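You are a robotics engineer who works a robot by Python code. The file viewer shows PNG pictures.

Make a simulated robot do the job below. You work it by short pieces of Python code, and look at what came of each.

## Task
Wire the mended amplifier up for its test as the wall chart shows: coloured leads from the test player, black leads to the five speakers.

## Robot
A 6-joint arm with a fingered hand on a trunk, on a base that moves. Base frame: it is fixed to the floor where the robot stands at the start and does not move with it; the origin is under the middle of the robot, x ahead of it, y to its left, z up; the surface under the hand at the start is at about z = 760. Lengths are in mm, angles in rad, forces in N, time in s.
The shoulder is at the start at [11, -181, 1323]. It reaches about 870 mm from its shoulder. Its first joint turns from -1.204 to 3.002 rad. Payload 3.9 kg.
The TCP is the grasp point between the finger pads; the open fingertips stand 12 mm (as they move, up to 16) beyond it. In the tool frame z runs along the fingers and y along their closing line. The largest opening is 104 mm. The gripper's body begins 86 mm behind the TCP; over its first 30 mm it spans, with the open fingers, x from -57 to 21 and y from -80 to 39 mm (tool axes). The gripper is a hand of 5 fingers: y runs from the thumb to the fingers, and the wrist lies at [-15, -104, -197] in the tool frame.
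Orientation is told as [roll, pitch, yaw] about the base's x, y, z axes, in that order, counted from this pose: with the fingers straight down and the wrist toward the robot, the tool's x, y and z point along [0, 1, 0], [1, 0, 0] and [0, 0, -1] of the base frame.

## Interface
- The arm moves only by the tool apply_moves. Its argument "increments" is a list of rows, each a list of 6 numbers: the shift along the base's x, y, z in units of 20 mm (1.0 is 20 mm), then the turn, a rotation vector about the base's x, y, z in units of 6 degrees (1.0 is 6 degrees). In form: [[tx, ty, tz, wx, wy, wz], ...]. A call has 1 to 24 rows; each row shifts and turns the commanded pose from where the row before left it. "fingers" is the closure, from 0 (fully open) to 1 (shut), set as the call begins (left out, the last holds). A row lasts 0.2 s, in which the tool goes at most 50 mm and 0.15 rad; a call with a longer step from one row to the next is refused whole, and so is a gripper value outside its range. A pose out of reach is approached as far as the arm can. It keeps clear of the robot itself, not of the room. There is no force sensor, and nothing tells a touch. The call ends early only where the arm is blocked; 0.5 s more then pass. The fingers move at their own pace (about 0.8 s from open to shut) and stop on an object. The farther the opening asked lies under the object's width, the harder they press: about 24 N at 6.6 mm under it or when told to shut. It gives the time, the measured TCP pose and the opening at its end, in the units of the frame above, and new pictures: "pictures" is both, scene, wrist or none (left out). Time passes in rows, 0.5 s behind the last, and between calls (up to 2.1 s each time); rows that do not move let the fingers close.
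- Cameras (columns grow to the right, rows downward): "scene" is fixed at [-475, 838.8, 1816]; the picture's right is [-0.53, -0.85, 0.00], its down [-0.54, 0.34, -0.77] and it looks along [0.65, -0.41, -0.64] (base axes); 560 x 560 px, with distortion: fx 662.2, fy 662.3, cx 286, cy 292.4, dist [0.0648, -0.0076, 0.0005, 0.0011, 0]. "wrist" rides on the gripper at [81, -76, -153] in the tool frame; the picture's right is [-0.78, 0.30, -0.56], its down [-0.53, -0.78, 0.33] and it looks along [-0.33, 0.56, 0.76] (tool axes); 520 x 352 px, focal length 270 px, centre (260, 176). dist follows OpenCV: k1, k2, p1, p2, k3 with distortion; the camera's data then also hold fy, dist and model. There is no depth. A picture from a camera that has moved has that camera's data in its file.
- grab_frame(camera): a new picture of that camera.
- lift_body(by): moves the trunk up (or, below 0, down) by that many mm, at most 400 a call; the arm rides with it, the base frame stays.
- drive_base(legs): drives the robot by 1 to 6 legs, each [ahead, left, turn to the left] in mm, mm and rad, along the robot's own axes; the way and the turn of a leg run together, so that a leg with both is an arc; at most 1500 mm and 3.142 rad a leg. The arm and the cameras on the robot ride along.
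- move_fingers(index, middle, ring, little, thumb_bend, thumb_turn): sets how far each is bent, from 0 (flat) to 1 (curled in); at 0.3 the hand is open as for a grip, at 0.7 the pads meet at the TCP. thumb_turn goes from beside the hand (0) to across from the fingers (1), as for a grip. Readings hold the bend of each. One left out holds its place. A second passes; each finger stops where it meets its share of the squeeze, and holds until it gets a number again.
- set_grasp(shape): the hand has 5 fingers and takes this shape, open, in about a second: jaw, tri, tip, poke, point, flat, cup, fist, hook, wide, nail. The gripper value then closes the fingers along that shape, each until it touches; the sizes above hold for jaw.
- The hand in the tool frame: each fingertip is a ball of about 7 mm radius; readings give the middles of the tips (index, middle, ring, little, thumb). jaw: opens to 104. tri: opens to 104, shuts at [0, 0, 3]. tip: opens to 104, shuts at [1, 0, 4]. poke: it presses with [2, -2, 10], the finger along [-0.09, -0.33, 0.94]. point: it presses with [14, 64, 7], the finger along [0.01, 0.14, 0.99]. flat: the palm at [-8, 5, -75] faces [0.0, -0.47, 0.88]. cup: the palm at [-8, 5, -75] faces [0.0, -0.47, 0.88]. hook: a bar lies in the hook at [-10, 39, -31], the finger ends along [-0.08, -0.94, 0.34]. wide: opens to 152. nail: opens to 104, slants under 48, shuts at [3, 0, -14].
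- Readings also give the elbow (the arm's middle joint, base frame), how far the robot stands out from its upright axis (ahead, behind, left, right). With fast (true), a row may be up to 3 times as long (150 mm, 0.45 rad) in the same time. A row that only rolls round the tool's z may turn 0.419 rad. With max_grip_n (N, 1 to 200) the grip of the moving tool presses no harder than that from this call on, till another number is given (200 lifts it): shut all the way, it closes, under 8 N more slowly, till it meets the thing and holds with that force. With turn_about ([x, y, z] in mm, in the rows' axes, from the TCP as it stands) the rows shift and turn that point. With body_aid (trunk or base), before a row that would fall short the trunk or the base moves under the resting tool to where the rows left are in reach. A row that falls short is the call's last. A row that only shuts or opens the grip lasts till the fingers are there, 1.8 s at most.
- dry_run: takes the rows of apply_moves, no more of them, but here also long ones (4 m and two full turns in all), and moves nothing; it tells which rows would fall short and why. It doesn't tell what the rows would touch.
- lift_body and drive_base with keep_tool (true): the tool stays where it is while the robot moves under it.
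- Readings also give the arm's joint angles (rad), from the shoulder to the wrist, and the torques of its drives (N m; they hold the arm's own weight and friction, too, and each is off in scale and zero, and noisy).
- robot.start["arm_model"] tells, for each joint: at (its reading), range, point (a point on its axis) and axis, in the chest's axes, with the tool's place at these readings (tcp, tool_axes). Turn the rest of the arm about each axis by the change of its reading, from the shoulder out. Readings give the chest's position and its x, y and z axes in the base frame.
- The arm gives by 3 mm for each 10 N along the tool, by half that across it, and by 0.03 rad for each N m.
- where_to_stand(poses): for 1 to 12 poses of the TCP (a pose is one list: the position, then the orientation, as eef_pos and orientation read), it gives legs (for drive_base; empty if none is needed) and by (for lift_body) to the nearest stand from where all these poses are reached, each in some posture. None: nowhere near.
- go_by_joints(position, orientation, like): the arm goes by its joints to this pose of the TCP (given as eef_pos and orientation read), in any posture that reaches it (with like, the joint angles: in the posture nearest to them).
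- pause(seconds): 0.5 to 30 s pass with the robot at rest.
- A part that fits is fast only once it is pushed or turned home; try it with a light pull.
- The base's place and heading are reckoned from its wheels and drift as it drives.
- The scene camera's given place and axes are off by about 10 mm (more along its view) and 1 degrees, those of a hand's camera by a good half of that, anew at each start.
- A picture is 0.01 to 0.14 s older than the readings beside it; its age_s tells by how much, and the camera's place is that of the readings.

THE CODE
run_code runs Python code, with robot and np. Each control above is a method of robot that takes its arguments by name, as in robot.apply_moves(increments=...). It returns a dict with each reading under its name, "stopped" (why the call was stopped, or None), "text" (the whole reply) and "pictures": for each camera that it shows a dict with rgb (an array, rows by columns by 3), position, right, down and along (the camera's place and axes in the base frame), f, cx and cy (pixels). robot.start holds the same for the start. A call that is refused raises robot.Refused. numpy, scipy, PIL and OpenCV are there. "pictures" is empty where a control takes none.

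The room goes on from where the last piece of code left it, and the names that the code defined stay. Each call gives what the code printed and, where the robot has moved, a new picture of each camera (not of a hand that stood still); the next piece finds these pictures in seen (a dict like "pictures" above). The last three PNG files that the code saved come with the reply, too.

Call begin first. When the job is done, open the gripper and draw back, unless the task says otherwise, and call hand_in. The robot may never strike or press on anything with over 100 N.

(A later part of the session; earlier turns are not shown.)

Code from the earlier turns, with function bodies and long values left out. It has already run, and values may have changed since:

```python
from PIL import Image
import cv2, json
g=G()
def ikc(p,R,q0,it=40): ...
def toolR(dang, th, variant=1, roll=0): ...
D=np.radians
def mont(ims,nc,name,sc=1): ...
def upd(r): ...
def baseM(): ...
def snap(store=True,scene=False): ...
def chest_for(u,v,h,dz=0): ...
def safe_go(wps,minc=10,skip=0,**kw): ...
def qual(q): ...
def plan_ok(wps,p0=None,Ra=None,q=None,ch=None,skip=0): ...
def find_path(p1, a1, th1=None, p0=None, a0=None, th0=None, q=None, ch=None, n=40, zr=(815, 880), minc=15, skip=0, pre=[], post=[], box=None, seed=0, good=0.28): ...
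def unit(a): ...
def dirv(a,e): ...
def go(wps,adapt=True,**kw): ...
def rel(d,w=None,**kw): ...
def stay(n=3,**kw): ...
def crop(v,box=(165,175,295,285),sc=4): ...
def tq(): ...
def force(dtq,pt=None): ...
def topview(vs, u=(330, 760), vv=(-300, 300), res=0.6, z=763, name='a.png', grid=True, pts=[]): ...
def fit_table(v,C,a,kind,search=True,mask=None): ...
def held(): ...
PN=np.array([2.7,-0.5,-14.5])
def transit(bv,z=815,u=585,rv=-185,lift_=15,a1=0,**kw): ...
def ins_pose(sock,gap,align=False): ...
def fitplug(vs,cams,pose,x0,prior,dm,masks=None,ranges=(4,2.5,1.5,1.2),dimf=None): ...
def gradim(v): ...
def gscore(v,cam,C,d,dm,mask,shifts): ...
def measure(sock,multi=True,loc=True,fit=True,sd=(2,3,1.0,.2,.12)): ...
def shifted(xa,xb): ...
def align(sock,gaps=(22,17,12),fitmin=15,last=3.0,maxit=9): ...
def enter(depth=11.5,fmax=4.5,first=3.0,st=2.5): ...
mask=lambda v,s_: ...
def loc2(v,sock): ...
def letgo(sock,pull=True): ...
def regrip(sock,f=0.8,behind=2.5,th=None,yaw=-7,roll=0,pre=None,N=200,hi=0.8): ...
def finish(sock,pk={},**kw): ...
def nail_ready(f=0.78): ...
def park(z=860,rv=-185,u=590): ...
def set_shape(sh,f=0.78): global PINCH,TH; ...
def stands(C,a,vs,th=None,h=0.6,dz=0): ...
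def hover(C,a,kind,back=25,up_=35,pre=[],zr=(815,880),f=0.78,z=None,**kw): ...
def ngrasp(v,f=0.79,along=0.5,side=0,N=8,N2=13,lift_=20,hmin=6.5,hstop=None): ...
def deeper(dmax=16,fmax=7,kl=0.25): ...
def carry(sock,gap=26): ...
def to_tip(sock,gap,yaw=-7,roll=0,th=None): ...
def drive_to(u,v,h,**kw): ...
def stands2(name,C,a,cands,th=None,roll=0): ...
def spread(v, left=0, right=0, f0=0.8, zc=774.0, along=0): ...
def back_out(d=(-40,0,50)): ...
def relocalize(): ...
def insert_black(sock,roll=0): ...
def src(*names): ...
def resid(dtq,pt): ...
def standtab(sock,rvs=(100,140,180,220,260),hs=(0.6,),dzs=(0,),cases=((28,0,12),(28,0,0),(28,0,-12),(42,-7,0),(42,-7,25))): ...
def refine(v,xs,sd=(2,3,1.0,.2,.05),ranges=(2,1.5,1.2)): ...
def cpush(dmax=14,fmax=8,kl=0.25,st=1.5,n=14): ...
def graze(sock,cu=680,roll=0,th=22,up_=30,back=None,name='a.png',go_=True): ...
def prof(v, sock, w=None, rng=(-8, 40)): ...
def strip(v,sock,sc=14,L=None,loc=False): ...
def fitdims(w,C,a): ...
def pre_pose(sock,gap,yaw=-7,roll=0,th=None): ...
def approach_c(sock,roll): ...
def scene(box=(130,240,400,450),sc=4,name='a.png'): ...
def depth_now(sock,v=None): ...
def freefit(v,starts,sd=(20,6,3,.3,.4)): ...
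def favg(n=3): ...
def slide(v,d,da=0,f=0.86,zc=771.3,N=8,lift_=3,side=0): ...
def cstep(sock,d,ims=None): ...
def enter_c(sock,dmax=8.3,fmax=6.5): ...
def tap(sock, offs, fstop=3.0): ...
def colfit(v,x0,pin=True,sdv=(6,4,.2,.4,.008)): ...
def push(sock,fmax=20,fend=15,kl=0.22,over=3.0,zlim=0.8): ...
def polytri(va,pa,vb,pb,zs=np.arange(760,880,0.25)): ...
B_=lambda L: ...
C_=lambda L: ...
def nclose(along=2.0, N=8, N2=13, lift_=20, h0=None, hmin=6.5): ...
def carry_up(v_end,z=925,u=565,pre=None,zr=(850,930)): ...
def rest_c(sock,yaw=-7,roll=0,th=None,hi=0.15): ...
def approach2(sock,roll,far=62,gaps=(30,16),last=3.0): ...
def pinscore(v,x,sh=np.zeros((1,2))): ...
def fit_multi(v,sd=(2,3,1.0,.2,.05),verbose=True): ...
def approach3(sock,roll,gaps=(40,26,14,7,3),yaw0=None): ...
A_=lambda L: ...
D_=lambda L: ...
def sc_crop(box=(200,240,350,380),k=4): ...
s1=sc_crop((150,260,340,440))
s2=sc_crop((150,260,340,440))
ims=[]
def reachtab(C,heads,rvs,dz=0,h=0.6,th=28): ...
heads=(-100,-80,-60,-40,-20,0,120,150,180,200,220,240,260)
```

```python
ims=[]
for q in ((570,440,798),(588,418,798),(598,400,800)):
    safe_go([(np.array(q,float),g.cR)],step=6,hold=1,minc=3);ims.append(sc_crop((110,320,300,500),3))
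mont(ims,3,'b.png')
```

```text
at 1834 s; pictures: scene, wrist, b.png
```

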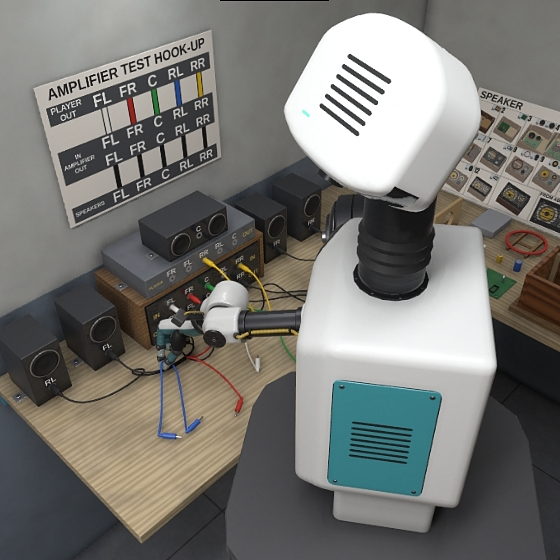

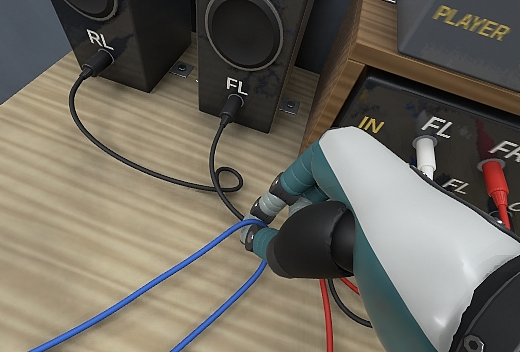

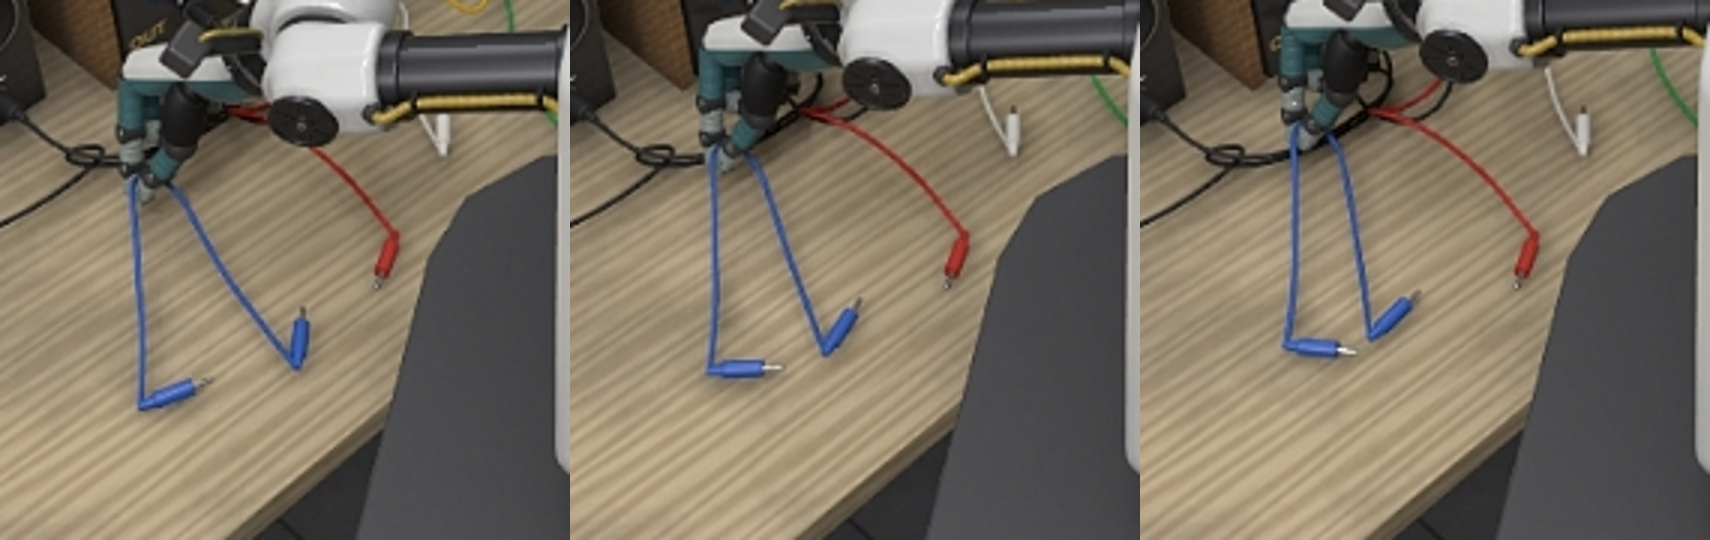

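```python
R=g.cR.copy();best=None
for P0 in ((402,570),(405,550),(410,530),(415,510)):
  for hd in (90,105,120):
    R=toolR(D(hd),D(25));e=unit(np.array([588,425])-np.array(P0));L_=np.linalg.norm(np.array([588,425])-np.array(P0))
    up_w=[(np.array([540,450,880.]),g.cR),(np.array([470,490,950.]),R),(np.r_[P0,982.],R)]
    arc=[(np.r_[np.array(P0)+e*s,z],R) for s,z in ((45,969),(90,954),(130,931),(165,899),(192,860),(min(L_,216),803))]
    m,cl,q=plan_ok(up_w+arc);print(P0,hd,'%.2f'%m,cl,round(L_))
    if m>0.08 and cl[0]>5 and best is None: best=(up_w,arc,P0,hd)
print(best and best[2:])
```

```text
(402, 570) 90 -0.26 (28.7, 4, 18) 236
(402, 570) 105 0.01 (28.7, 4, 18) 236
(402, 570) 120 0.11 (24.5, 4, 0) 236
(405, 550) 90 -0.13 (28.7, 4, 18) 222
(405, 550) 105 0.08 (25.7, 4, 0) 222
(405, 550) 120 0.10 (11.9, 4, 0) 222
(410, 530) 90 0.02 (28.7, 4, 18) 207
(410, 530) 105 0.06 (21.1, 4, 0) 207
(410, 530) 120 0.10 (7.1, 4, 0) 207
(415, 510) 90 0.06 (28.7, 4, 18) 193
(415, 510) 105 0.06 (21.1, 4, 0) 193
(415, 510) 120 0.11 (7.1, 4, 0) 193
((402, 570), 120)
at 1834 s; pictures: none, as the robot has not moved
```

```python
up_w,arc=best[:2];ims=[]
go(up_w,step=9,rstep=0.05,hold=2);upd(robot.pause(seconds=5));ims.append(sc_crop((90,330,280,520),3))
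for i in (0,2,4):
    go(arc[i:i+2],step=7,hold=0);ims.append(sc_crop((90,330,280,520),3))
mont(ims,2,'b.png')
```

```text
at 1858 s; pictures: scene, wrist, b.png
```

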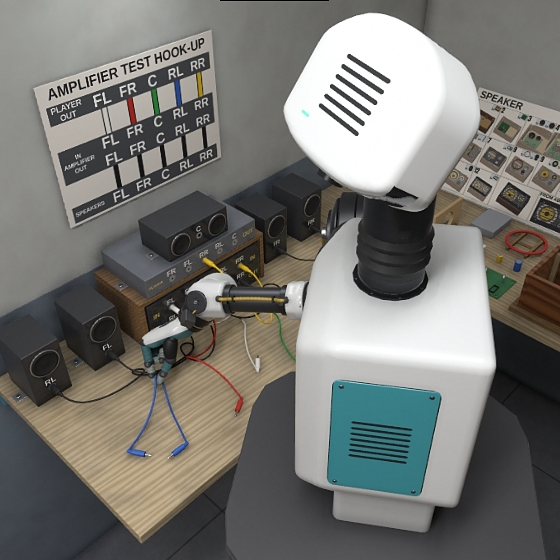

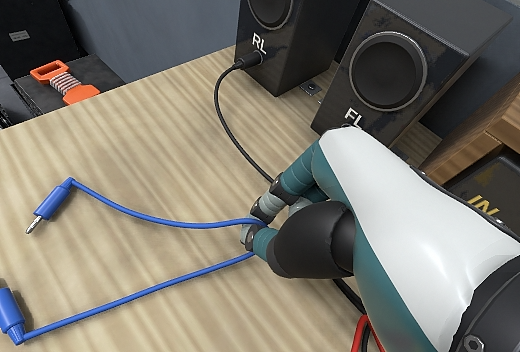

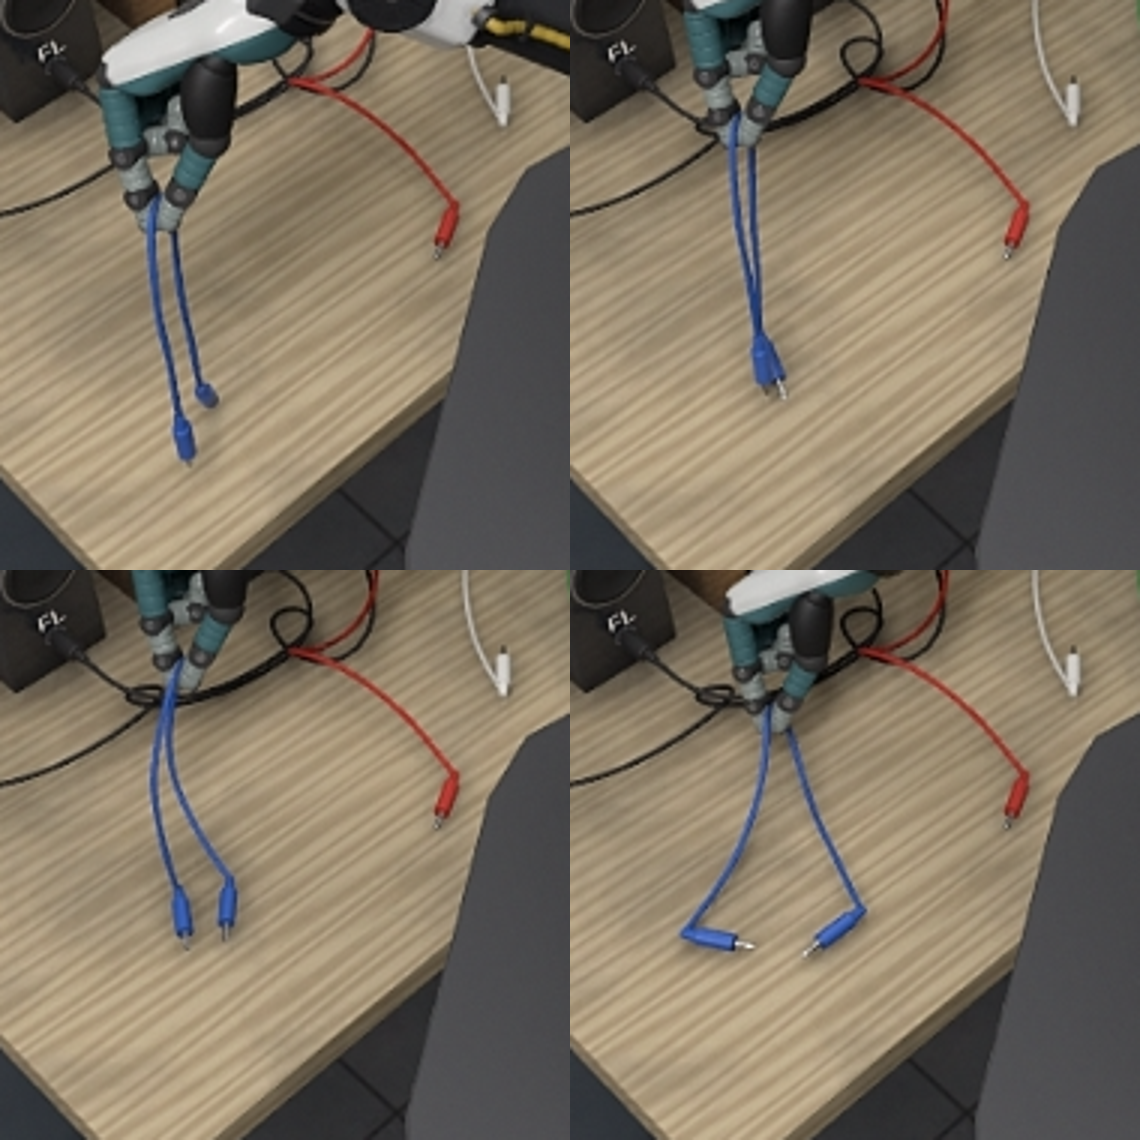

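```python
safe_go([(g.cp+[6,-6,-18],g.cR)],step=5,minc=0,hold=1);stay(4,fingers=0.8);stay(1,max_grip_n=200)
rel([3,-6,25],step=6);rel([-10,0,45],step=12);stay(3);scene((90,300,330,520),4)
```

```text
at 1865 s; pictures: scene, wrist, a.png
```

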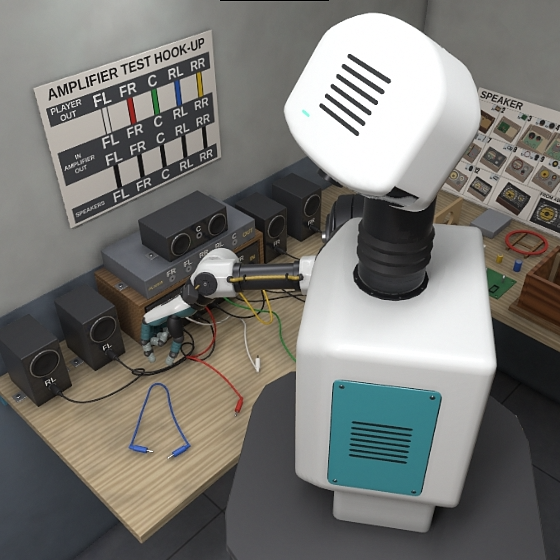

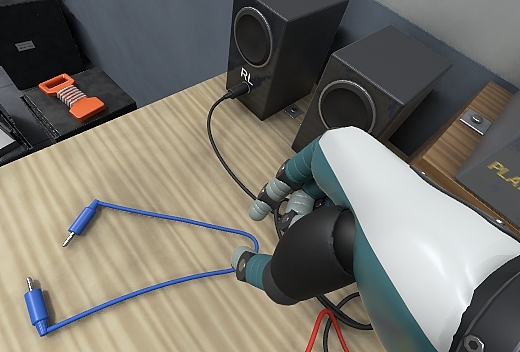

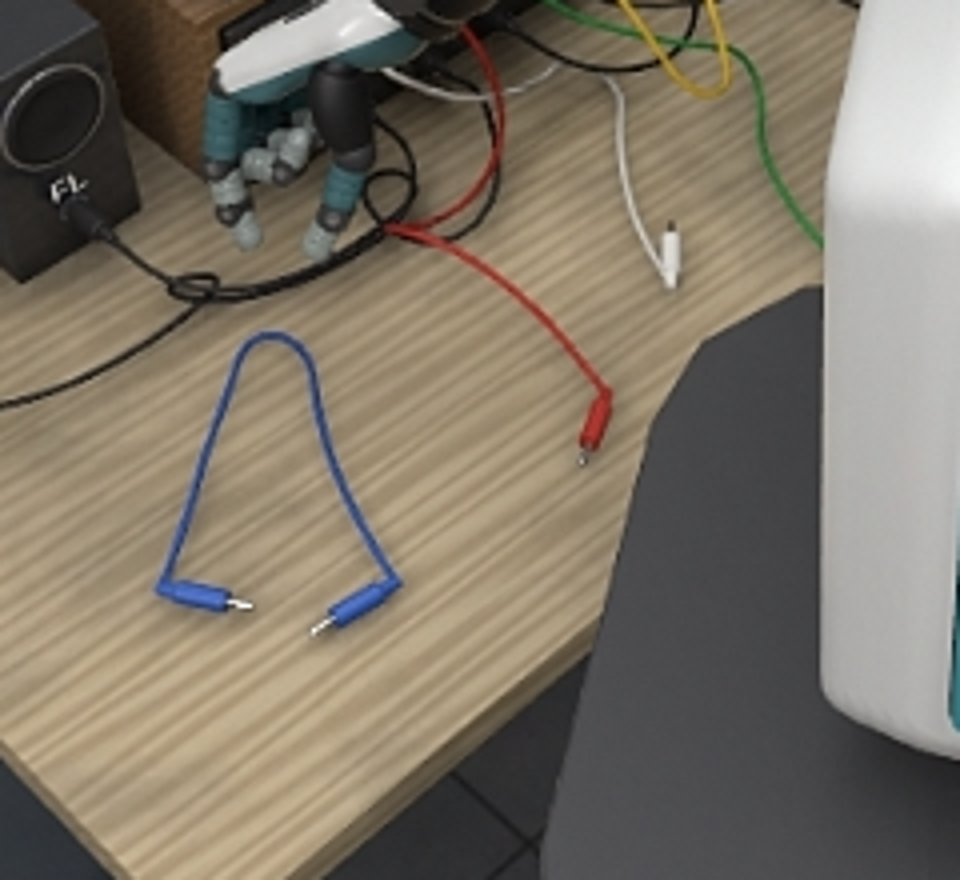

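```python
wps=find_path(np.array([470,420,880.]),D(140),D(28),zr=(865,900));go(wps)
drive_to(15,335,0.6);TH=D(28)
v=hover((472,232),D(142),'c',f=0.8,up_=60,back=30,zr=(850,900))
scene(name='b.png');topview([v],u=(330,640),vv=(100,420),res=0.35,name='a.png');
```

```text
path q 0.55 (48.7, 4, 0) [array([521., 423., 867.]), array([470., 420., 880.])]
base [ 15.11 335.47   0.61] tcp [479.34 235.59 880.63]
path q 0.62 (43.0, 4, 22) [array([488., 224., 867.]), array([497., 213., 854.]), array([497., 213., 829.])]
table fit [472.38 237.2 ] 135.0 deg score 19.7
at 1871 s; pictures: scene, wrist, b.png, a.png
```

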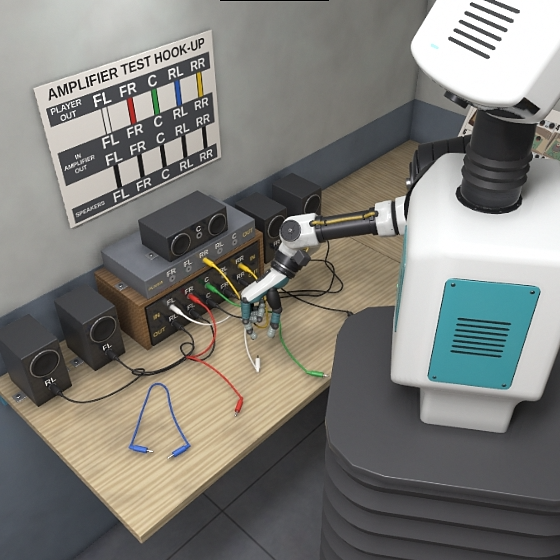

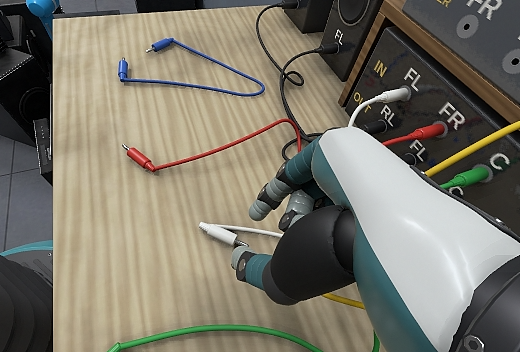

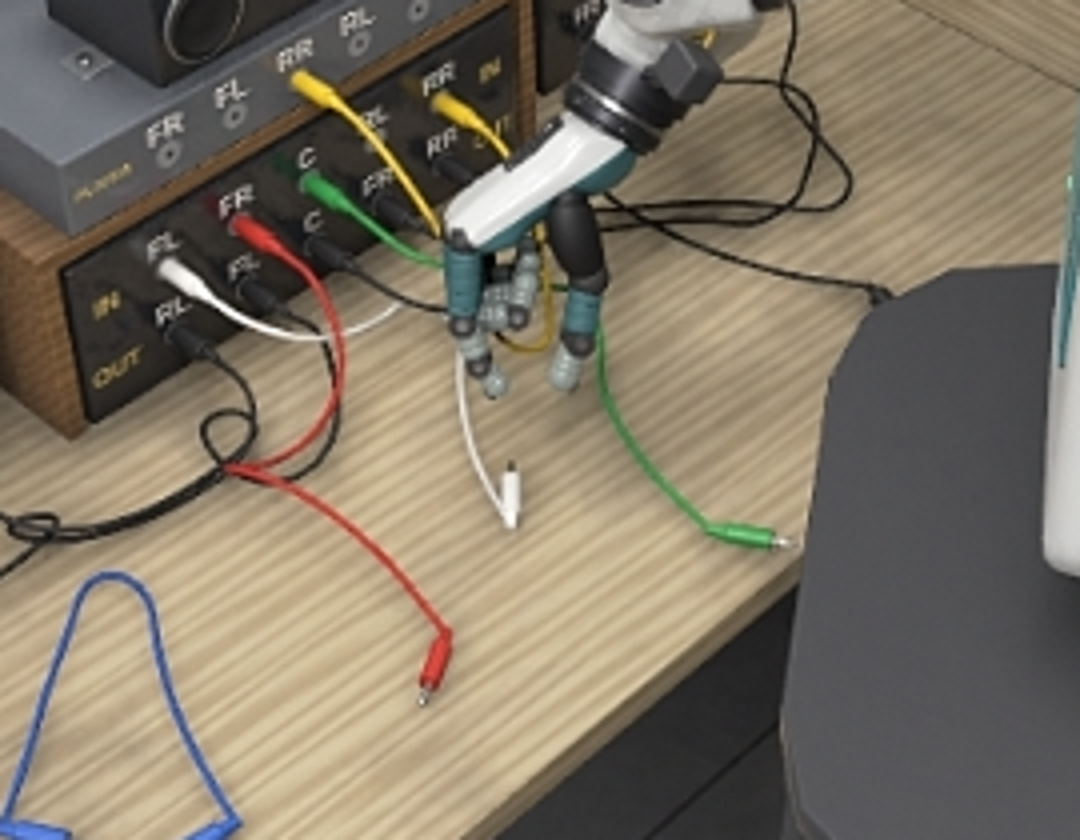

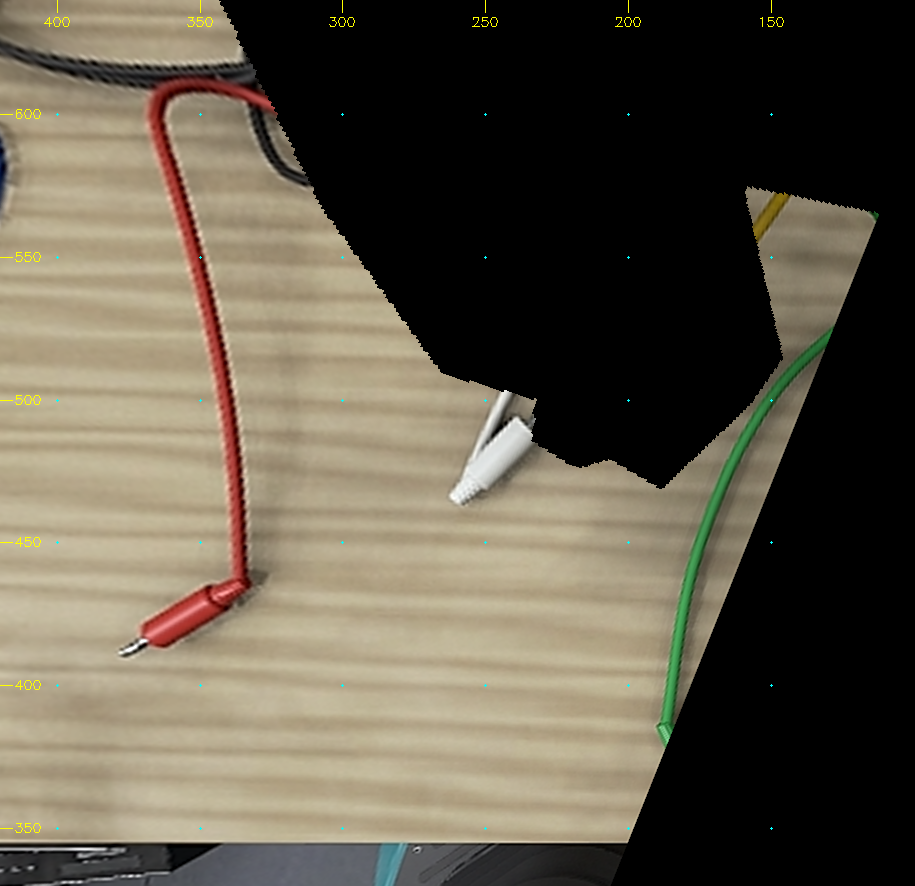

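```python
import types
names=[k for k,v in globals().items() if isinstance(v,types.FunctionType) and v.__module__==__name__]
names=[k for k,v in globals().items() if isinstance(v,types.FunctionType)]
v=snap(scene=True);topview([v],u=(340,640),vv=(80,420),res=0.4,z=765,name='a.png');Image.fromarray(cv2.resize(v['rgb'],None,fx=2,fy=2,interpolation=cv2.INTER_CUBIC)).save('b.png')
Image.fromarray(cv2.resize(v['scene'],None,fx=2,fy=2,interpolation=cv2.INTER_CUBIC)).save('c.png')
print(g.cp,g.tips,baseM())
```

```text
[495.7  213.1  828.66] [[ -0.3  17.9   4.5]
 [ -8.3  -4.  -48.7]
 [-24.8  -7.1 -55.1]
 [-37.3  -7.4 -62.2]
 [ -0.3 -18.8   3.4]] (np.float64(15.109018100575508), np.float64(335.466234851355), np.float64(0.6067233662665976))
at 1871 s; pictures: a.png, b.png, c.png
```

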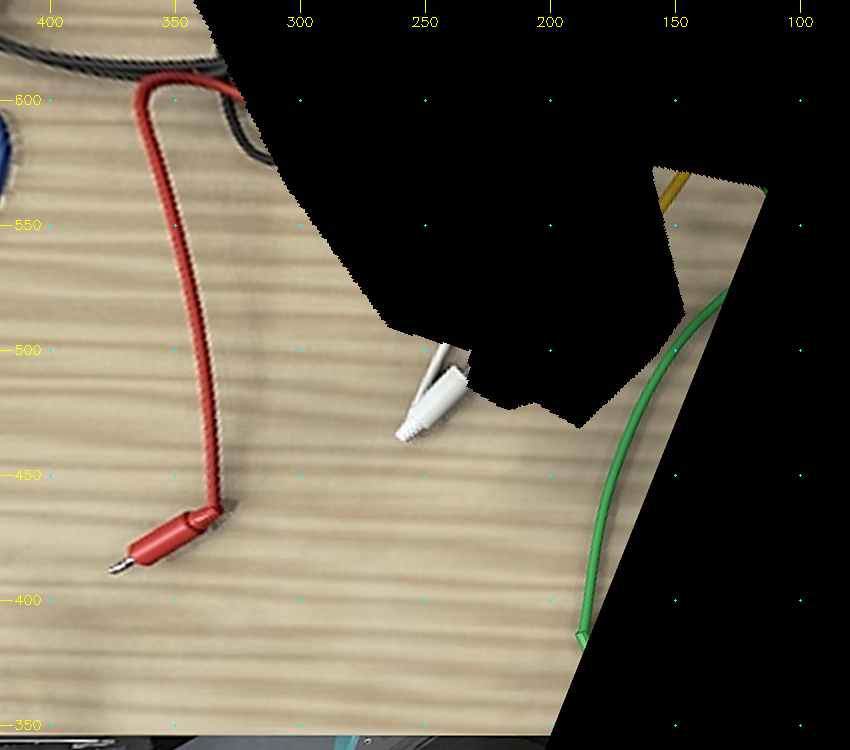

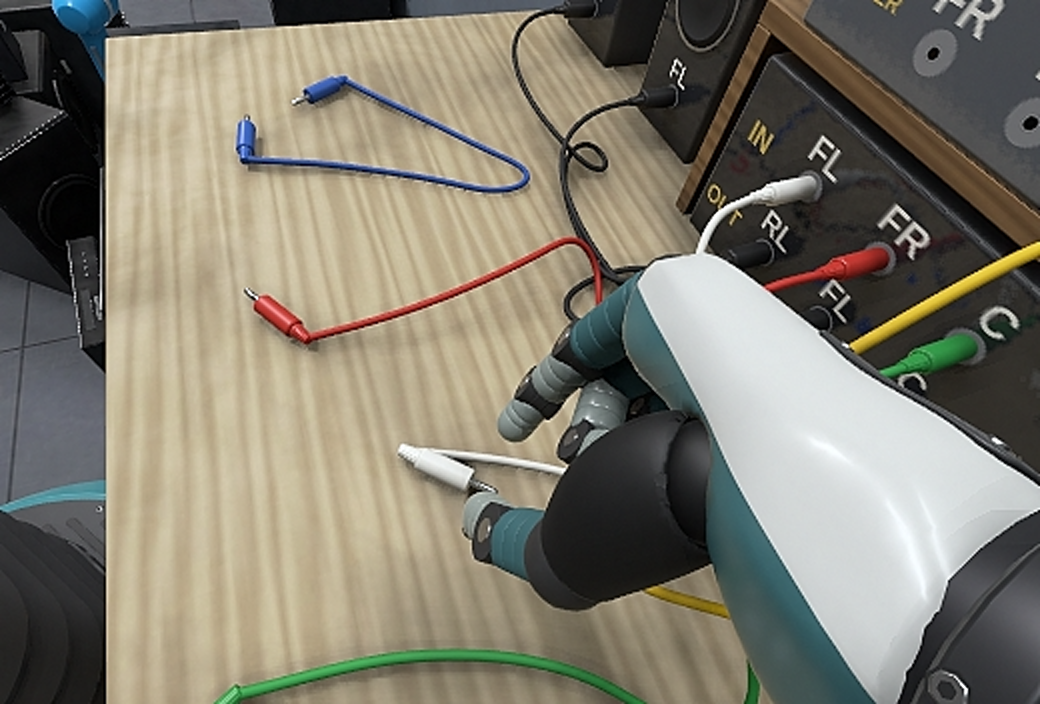

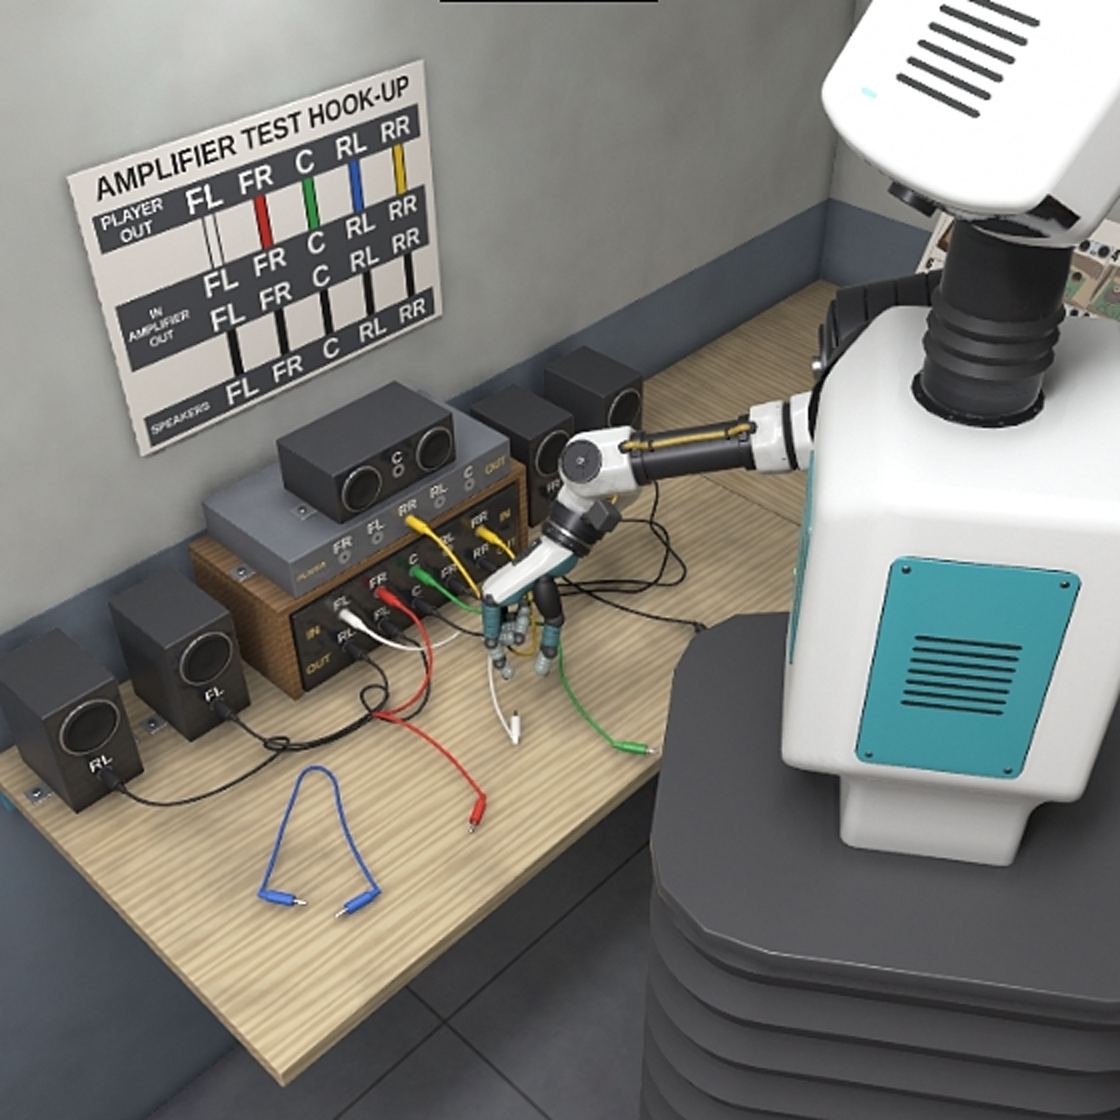

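```python
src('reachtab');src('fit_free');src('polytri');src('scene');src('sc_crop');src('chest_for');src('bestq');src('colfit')
Image.fromarray(crop(v,(180,190,300,280),8)).save('a.png')
```

```text
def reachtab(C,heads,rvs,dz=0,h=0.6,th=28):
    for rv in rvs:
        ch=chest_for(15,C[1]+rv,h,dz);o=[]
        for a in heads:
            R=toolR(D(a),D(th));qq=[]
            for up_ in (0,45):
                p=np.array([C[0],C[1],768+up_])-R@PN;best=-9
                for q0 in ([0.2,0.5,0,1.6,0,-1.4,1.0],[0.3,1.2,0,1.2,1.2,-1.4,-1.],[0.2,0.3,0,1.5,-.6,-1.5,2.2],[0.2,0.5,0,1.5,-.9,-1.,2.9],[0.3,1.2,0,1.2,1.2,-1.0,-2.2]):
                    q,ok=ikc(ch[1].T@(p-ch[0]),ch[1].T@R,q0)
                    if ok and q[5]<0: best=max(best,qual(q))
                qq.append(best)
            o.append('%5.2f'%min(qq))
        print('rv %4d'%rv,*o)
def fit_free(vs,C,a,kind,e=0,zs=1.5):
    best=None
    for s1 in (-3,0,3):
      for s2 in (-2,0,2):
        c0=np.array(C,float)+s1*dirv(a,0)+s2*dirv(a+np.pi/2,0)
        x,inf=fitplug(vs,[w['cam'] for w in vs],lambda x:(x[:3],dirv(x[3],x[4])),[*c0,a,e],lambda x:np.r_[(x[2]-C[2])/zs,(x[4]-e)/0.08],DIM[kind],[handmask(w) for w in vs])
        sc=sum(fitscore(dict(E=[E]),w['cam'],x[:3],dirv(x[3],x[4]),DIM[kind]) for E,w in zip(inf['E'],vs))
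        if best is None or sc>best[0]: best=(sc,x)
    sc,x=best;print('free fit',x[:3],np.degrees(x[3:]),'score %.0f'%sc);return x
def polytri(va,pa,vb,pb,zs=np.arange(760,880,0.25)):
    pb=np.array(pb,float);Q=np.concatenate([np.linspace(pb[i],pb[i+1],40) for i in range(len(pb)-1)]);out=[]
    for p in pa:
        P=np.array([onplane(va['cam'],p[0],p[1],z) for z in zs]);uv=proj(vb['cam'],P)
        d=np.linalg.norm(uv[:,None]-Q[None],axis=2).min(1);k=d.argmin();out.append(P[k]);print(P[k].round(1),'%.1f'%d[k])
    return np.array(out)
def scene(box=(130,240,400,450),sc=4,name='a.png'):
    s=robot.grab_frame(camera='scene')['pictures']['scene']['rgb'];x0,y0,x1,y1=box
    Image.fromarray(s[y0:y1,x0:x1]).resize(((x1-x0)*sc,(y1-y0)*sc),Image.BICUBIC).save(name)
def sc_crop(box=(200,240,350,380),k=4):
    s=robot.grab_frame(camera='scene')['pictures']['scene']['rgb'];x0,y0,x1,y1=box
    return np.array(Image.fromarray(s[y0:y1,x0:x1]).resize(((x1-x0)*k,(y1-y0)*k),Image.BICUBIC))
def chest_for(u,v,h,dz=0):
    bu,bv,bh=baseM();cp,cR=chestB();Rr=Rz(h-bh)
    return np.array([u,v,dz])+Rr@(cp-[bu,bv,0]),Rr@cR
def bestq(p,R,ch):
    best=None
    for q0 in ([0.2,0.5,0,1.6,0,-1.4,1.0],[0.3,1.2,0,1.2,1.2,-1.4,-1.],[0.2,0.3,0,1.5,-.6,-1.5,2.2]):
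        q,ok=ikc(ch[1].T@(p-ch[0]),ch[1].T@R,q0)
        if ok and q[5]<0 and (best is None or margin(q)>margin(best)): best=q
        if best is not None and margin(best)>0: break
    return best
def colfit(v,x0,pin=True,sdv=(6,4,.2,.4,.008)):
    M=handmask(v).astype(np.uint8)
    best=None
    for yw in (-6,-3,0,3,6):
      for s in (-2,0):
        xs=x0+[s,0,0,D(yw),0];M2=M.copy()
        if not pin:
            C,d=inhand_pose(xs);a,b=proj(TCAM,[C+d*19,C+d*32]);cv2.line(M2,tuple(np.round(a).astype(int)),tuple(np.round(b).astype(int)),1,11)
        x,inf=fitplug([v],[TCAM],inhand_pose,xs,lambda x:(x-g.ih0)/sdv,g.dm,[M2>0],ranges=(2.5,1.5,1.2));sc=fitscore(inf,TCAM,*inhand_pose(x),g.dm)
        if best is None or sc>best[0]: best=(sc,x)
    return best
at 1871 s; pictures: a.png
```

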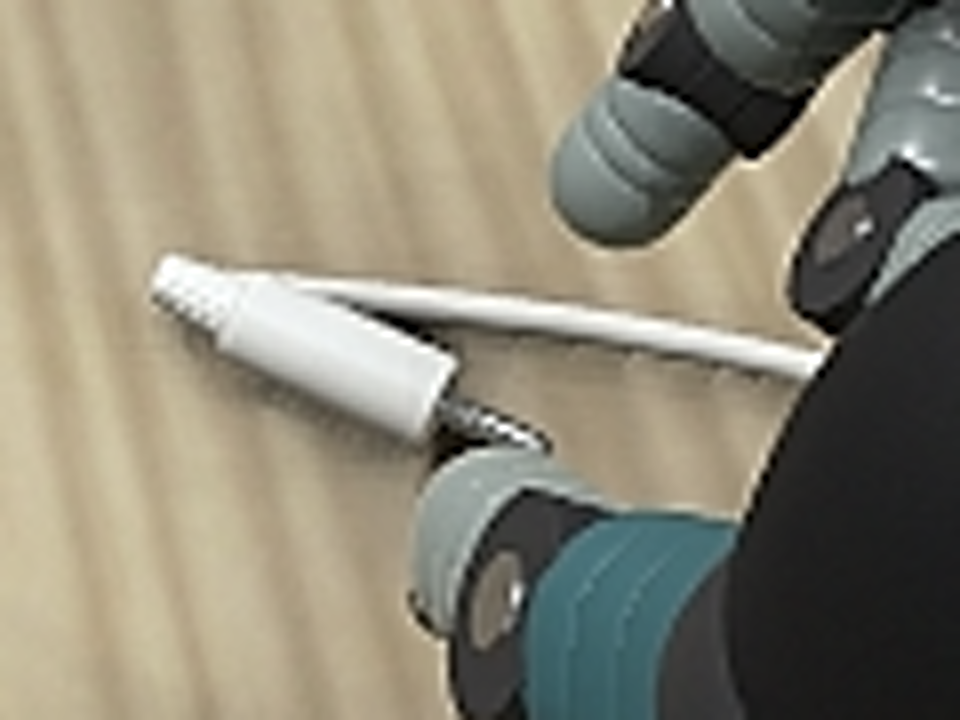

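```python
stay(3,fingers=0.74);v=snap();print(g.tips[[0,4]])
C,a=fit_table(v,np.array([482,243,765.5]),D(-43),'c');H=C-dirv(a,0)*23;print('hinge',H)
R=toolR(D(142),D(16));it=g.tips[0].copy();dp=g.cp-v['p'];dp[2]/=2;print('dp',dp)
def sw(a_,side=12.0,rad=30,z=771.5): 
    P=H+dirv(a_,0)*rad+dirv(a_+np.pi/2,0)*side;P[2]=z;return P-R@it+dp
p0=sw(a,16)
print(plan_ok([(p0+[0,0,25],R),(p0,R)]+[(sw(a-D(k)),R) for k in range(0,140,15)],skip=2))
go([(p0+[0,0,22],R)],step=15,hold=2);v1=snap();C1,a1=fit_table(v1,C,a,'c',search=False)
print('index at',v1['p']+v1['R']@g.tips[0],'thumb',v1['p']+v1['R']@g.tips[4])
Image.fromarray(crop(v1,(170,170,330,300),6)).save('a.png')
```

```text
[[  0.5  20.    4.3]
 [ -0.1 -20.7   3.3]]
table fit [481.47 244.39] -46.9 deg score 29.0
hinge [465.76 261.19 765.5 ]
dp [ 1.7  -1.51  0.05]
(np.float64(0.6185091104388132), (30.6, 6, 5), array([-0.47,  0.65,  0.  ,  1.79,  1.1 , -0.72, -0.36]))
table fit [481.89 243.17] -48.7 deg score 31.6
index at [499.34 250.26 792.43] thumb [474.81 217.77 793.32]
at 1873 s; pictures: scene, wrist, a.png
```

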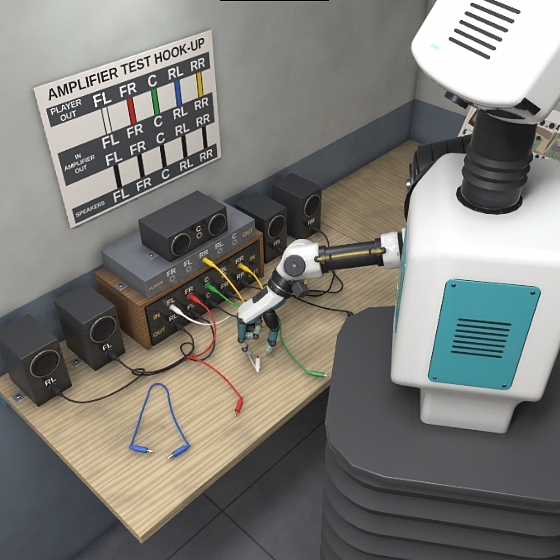

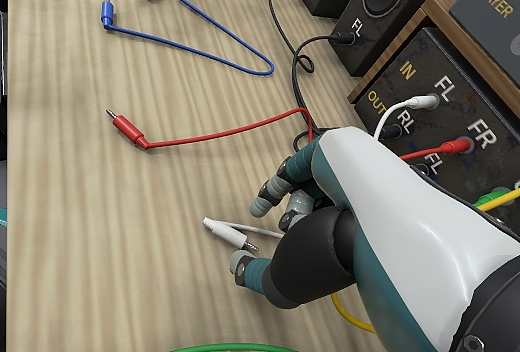

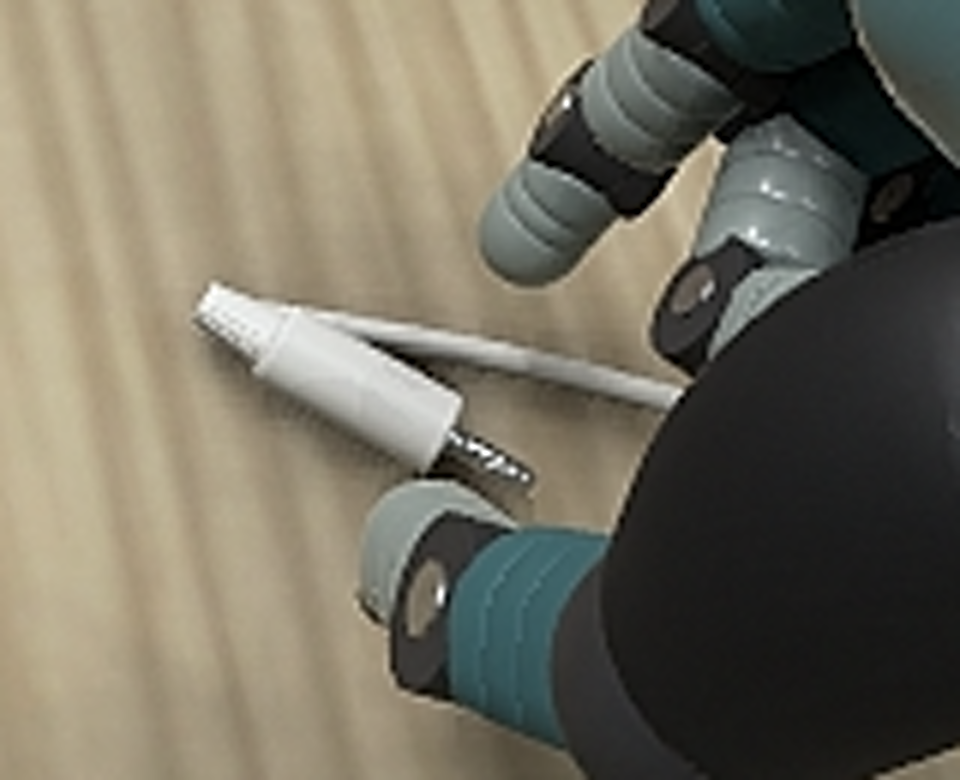

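```python
a=a1;H=C1-dirv(a,0)*23;dp=g.cp-v1['p'];dp[2]/=2;it=g.tips[0].copy()
go([(sw(a,15.5,31,778),R)],step=8,adapt=False);T=tq();go([(sw(a,15.5,31,771.5),R)],step=3,adapt=False,hold=1,tol=6);print(force(tq()-T,it));ims=[crop(snap(),(170,170,330,300),3)]
for k in (0,12,24,36,50):
    go([(sw(a-D(k),11,31),R)],step=4,adapt=False,tol=6);print(k,force(tq()-T,it));ims.append(crop(snap(),(170,170,330,300),3))
mont(ims,3,'a.png')
```

```text
[ 0.22 -0.15  0.72]
0 [ 0.63  0.73 -1.58]
12 [ 0.36  0.24 -0.46]
24 [ 1.    1.06 -1.53]
36 [ 0.85  1.06 -1.24]
50 [ 0.94  1.43 -1.78]
at 1879 s; pictures: scene, wrist, a.png
```

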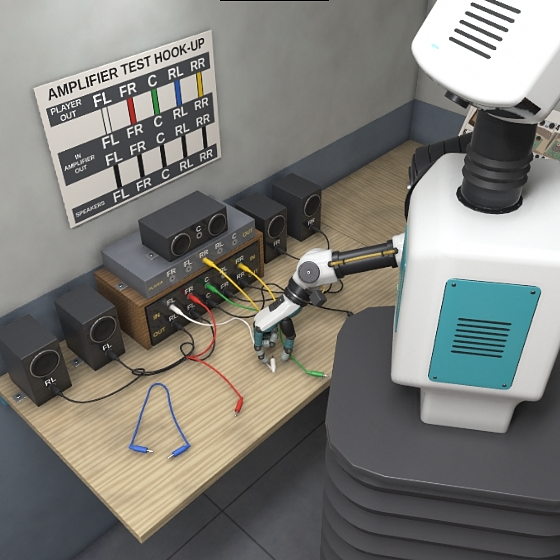

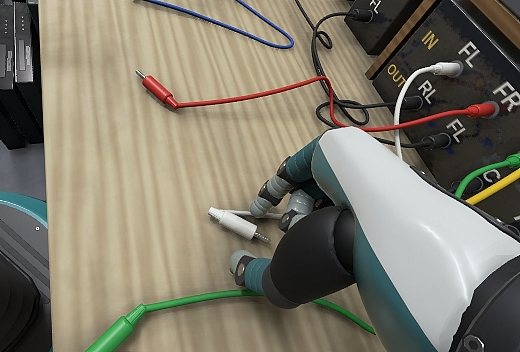

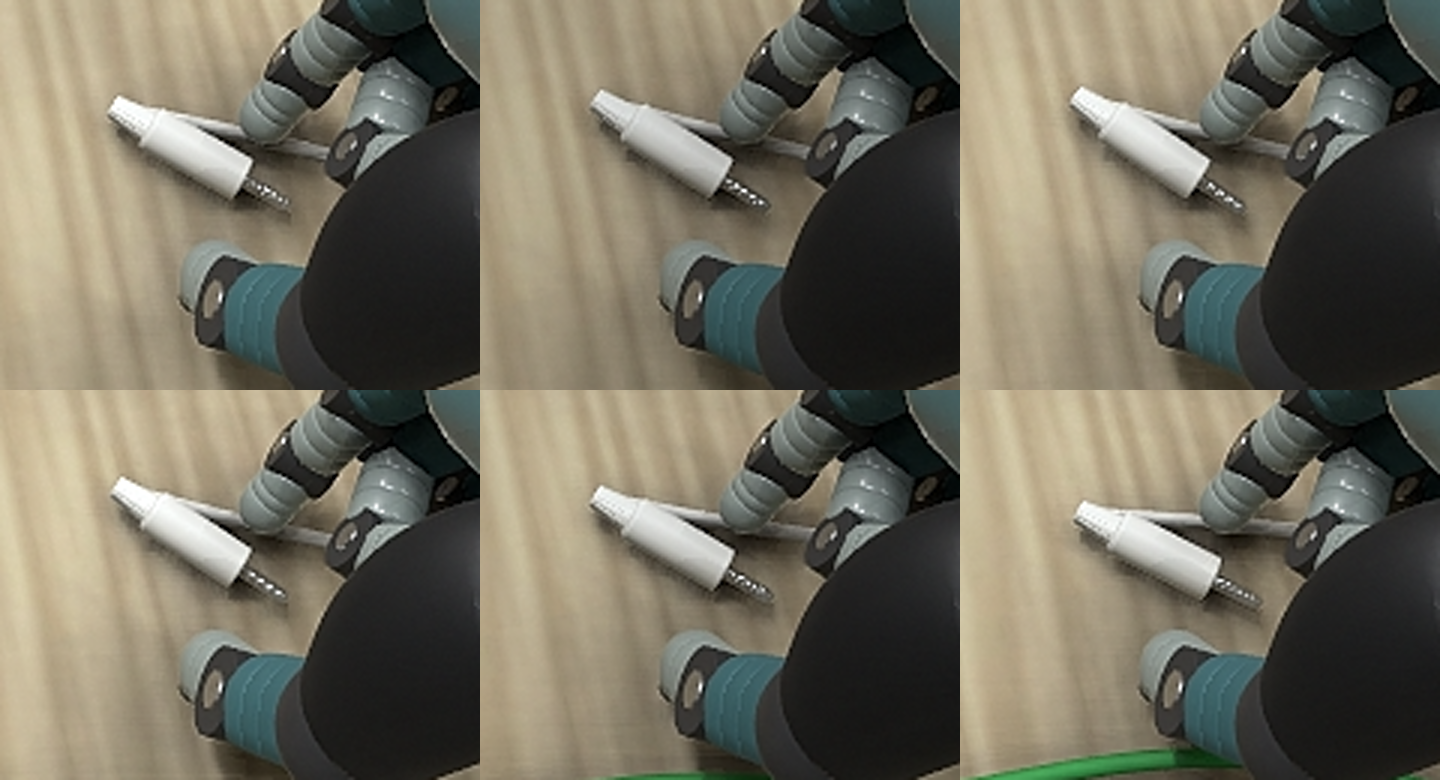

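```python
R=toolR(D(142),D(16),1,D(15));go([(g.cp+[0,0,22],g.cR)],step=8,adapt=False)
go([(g.cp+[8,0,0],R)],step=8,hold=2);v1=snap()
Image.fromarray(crop(v1,(170,170,330,300),6)).save('a.png');topview([v1],u=(380,560),vv=(130,310),res=0.25,z=765,name='b.png')
print('index at',v1['p']+v1['R']@g.tips[0],'thumb',v1['p']+v1['R']@g.tips[4])
```

```text
index at [479.5  227.09 788.9 ] thumb [456.27 195.69 800.38]
at 1882 s; pictures: scene, wrist, a.png, b.png
```

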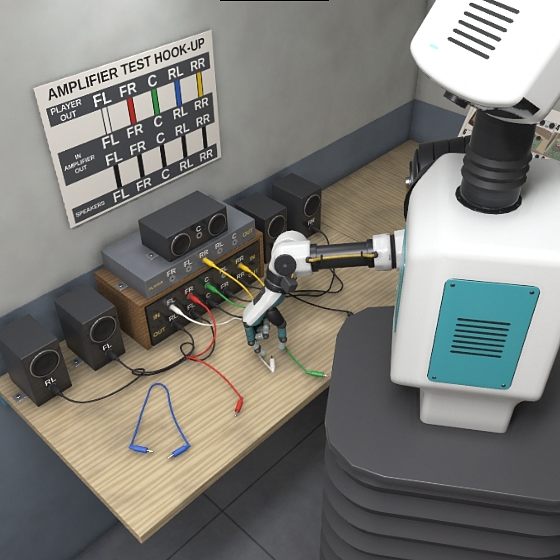

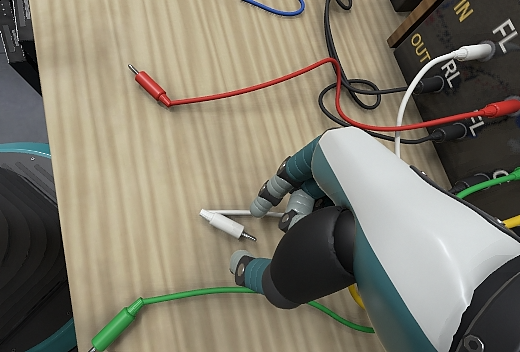

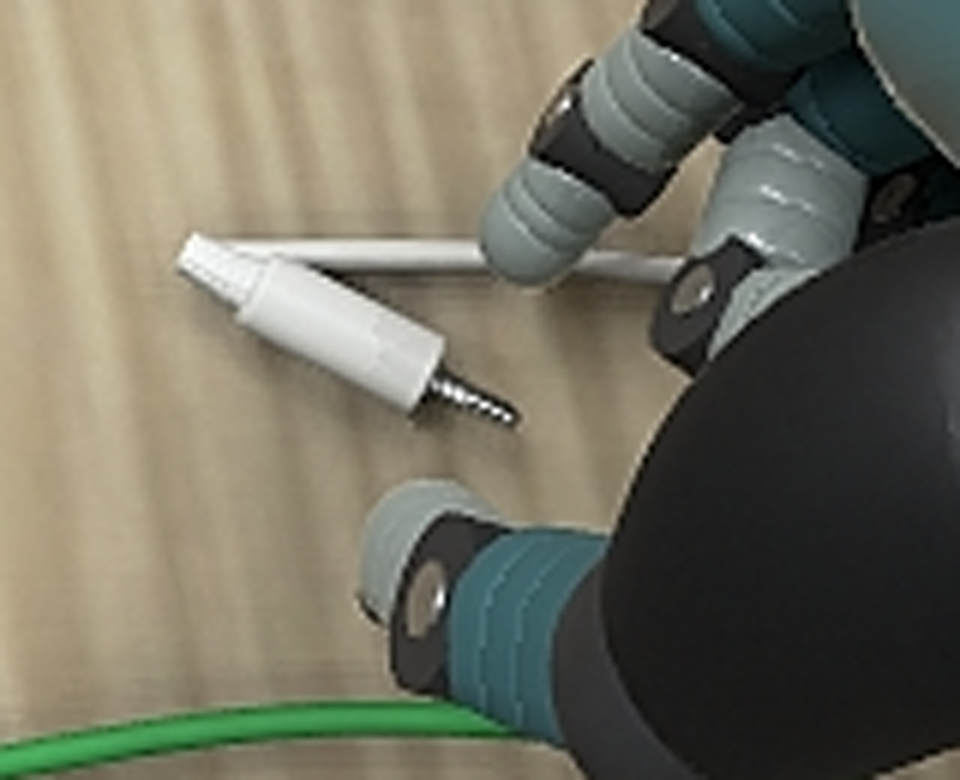

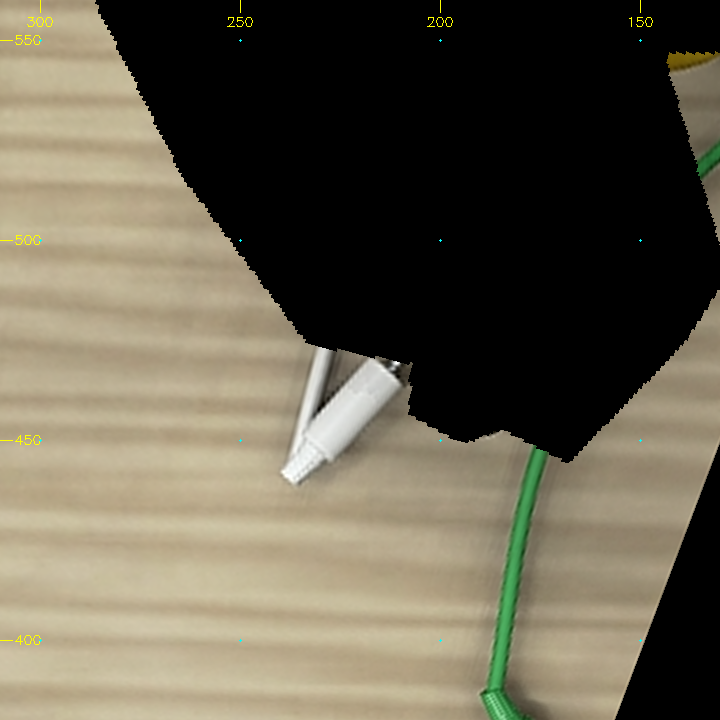

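```python
C1,a=fit_table(v1,np.array([456.5,222,765.5]),D(-43),'c');H=C1-dirv(a,0)*23;dp=g.cp-v1['p'];dp[2]/=2;it=g.tips[0].copy();print(H,dp)
go([(sw(a,10.5,43,778),R)],step=8,adapt=False);T=tq();go([(sw(a,10.5,43,769),R)],step=3,adapt=False,hold=1,tol=6);print(force(tq()-T,it));ims=[crop(snap(),(170,170,330,300),3)]
for k in (10,20,30,40,50):
    go([(sw(a-D(k),8,43,769),R)],step=4,adapt=False,tol=6);print(k,force(tq()-T,it));w=snap();ims.append(crop(w,(170,170,330,300),3))
mont(ims,3,'a.png')
```

```text
table fit [457.57 222.52] -45.0 deg score 28.5
[441.32 238.8  765.5 ] [ 0.64 -1.48 -0.  ]
[-0.21 -0.11  1.04]
10 [1.43 0.38 1.08]
20 [1.36 0.63 2.57]
30 [ 0.29 -0.33  2.22]
40 [0.56 0.01 0.65]
50 [ 1.33 -0.86  5.02]
at 1888 s; pictures: scene, wrist, a.png
```

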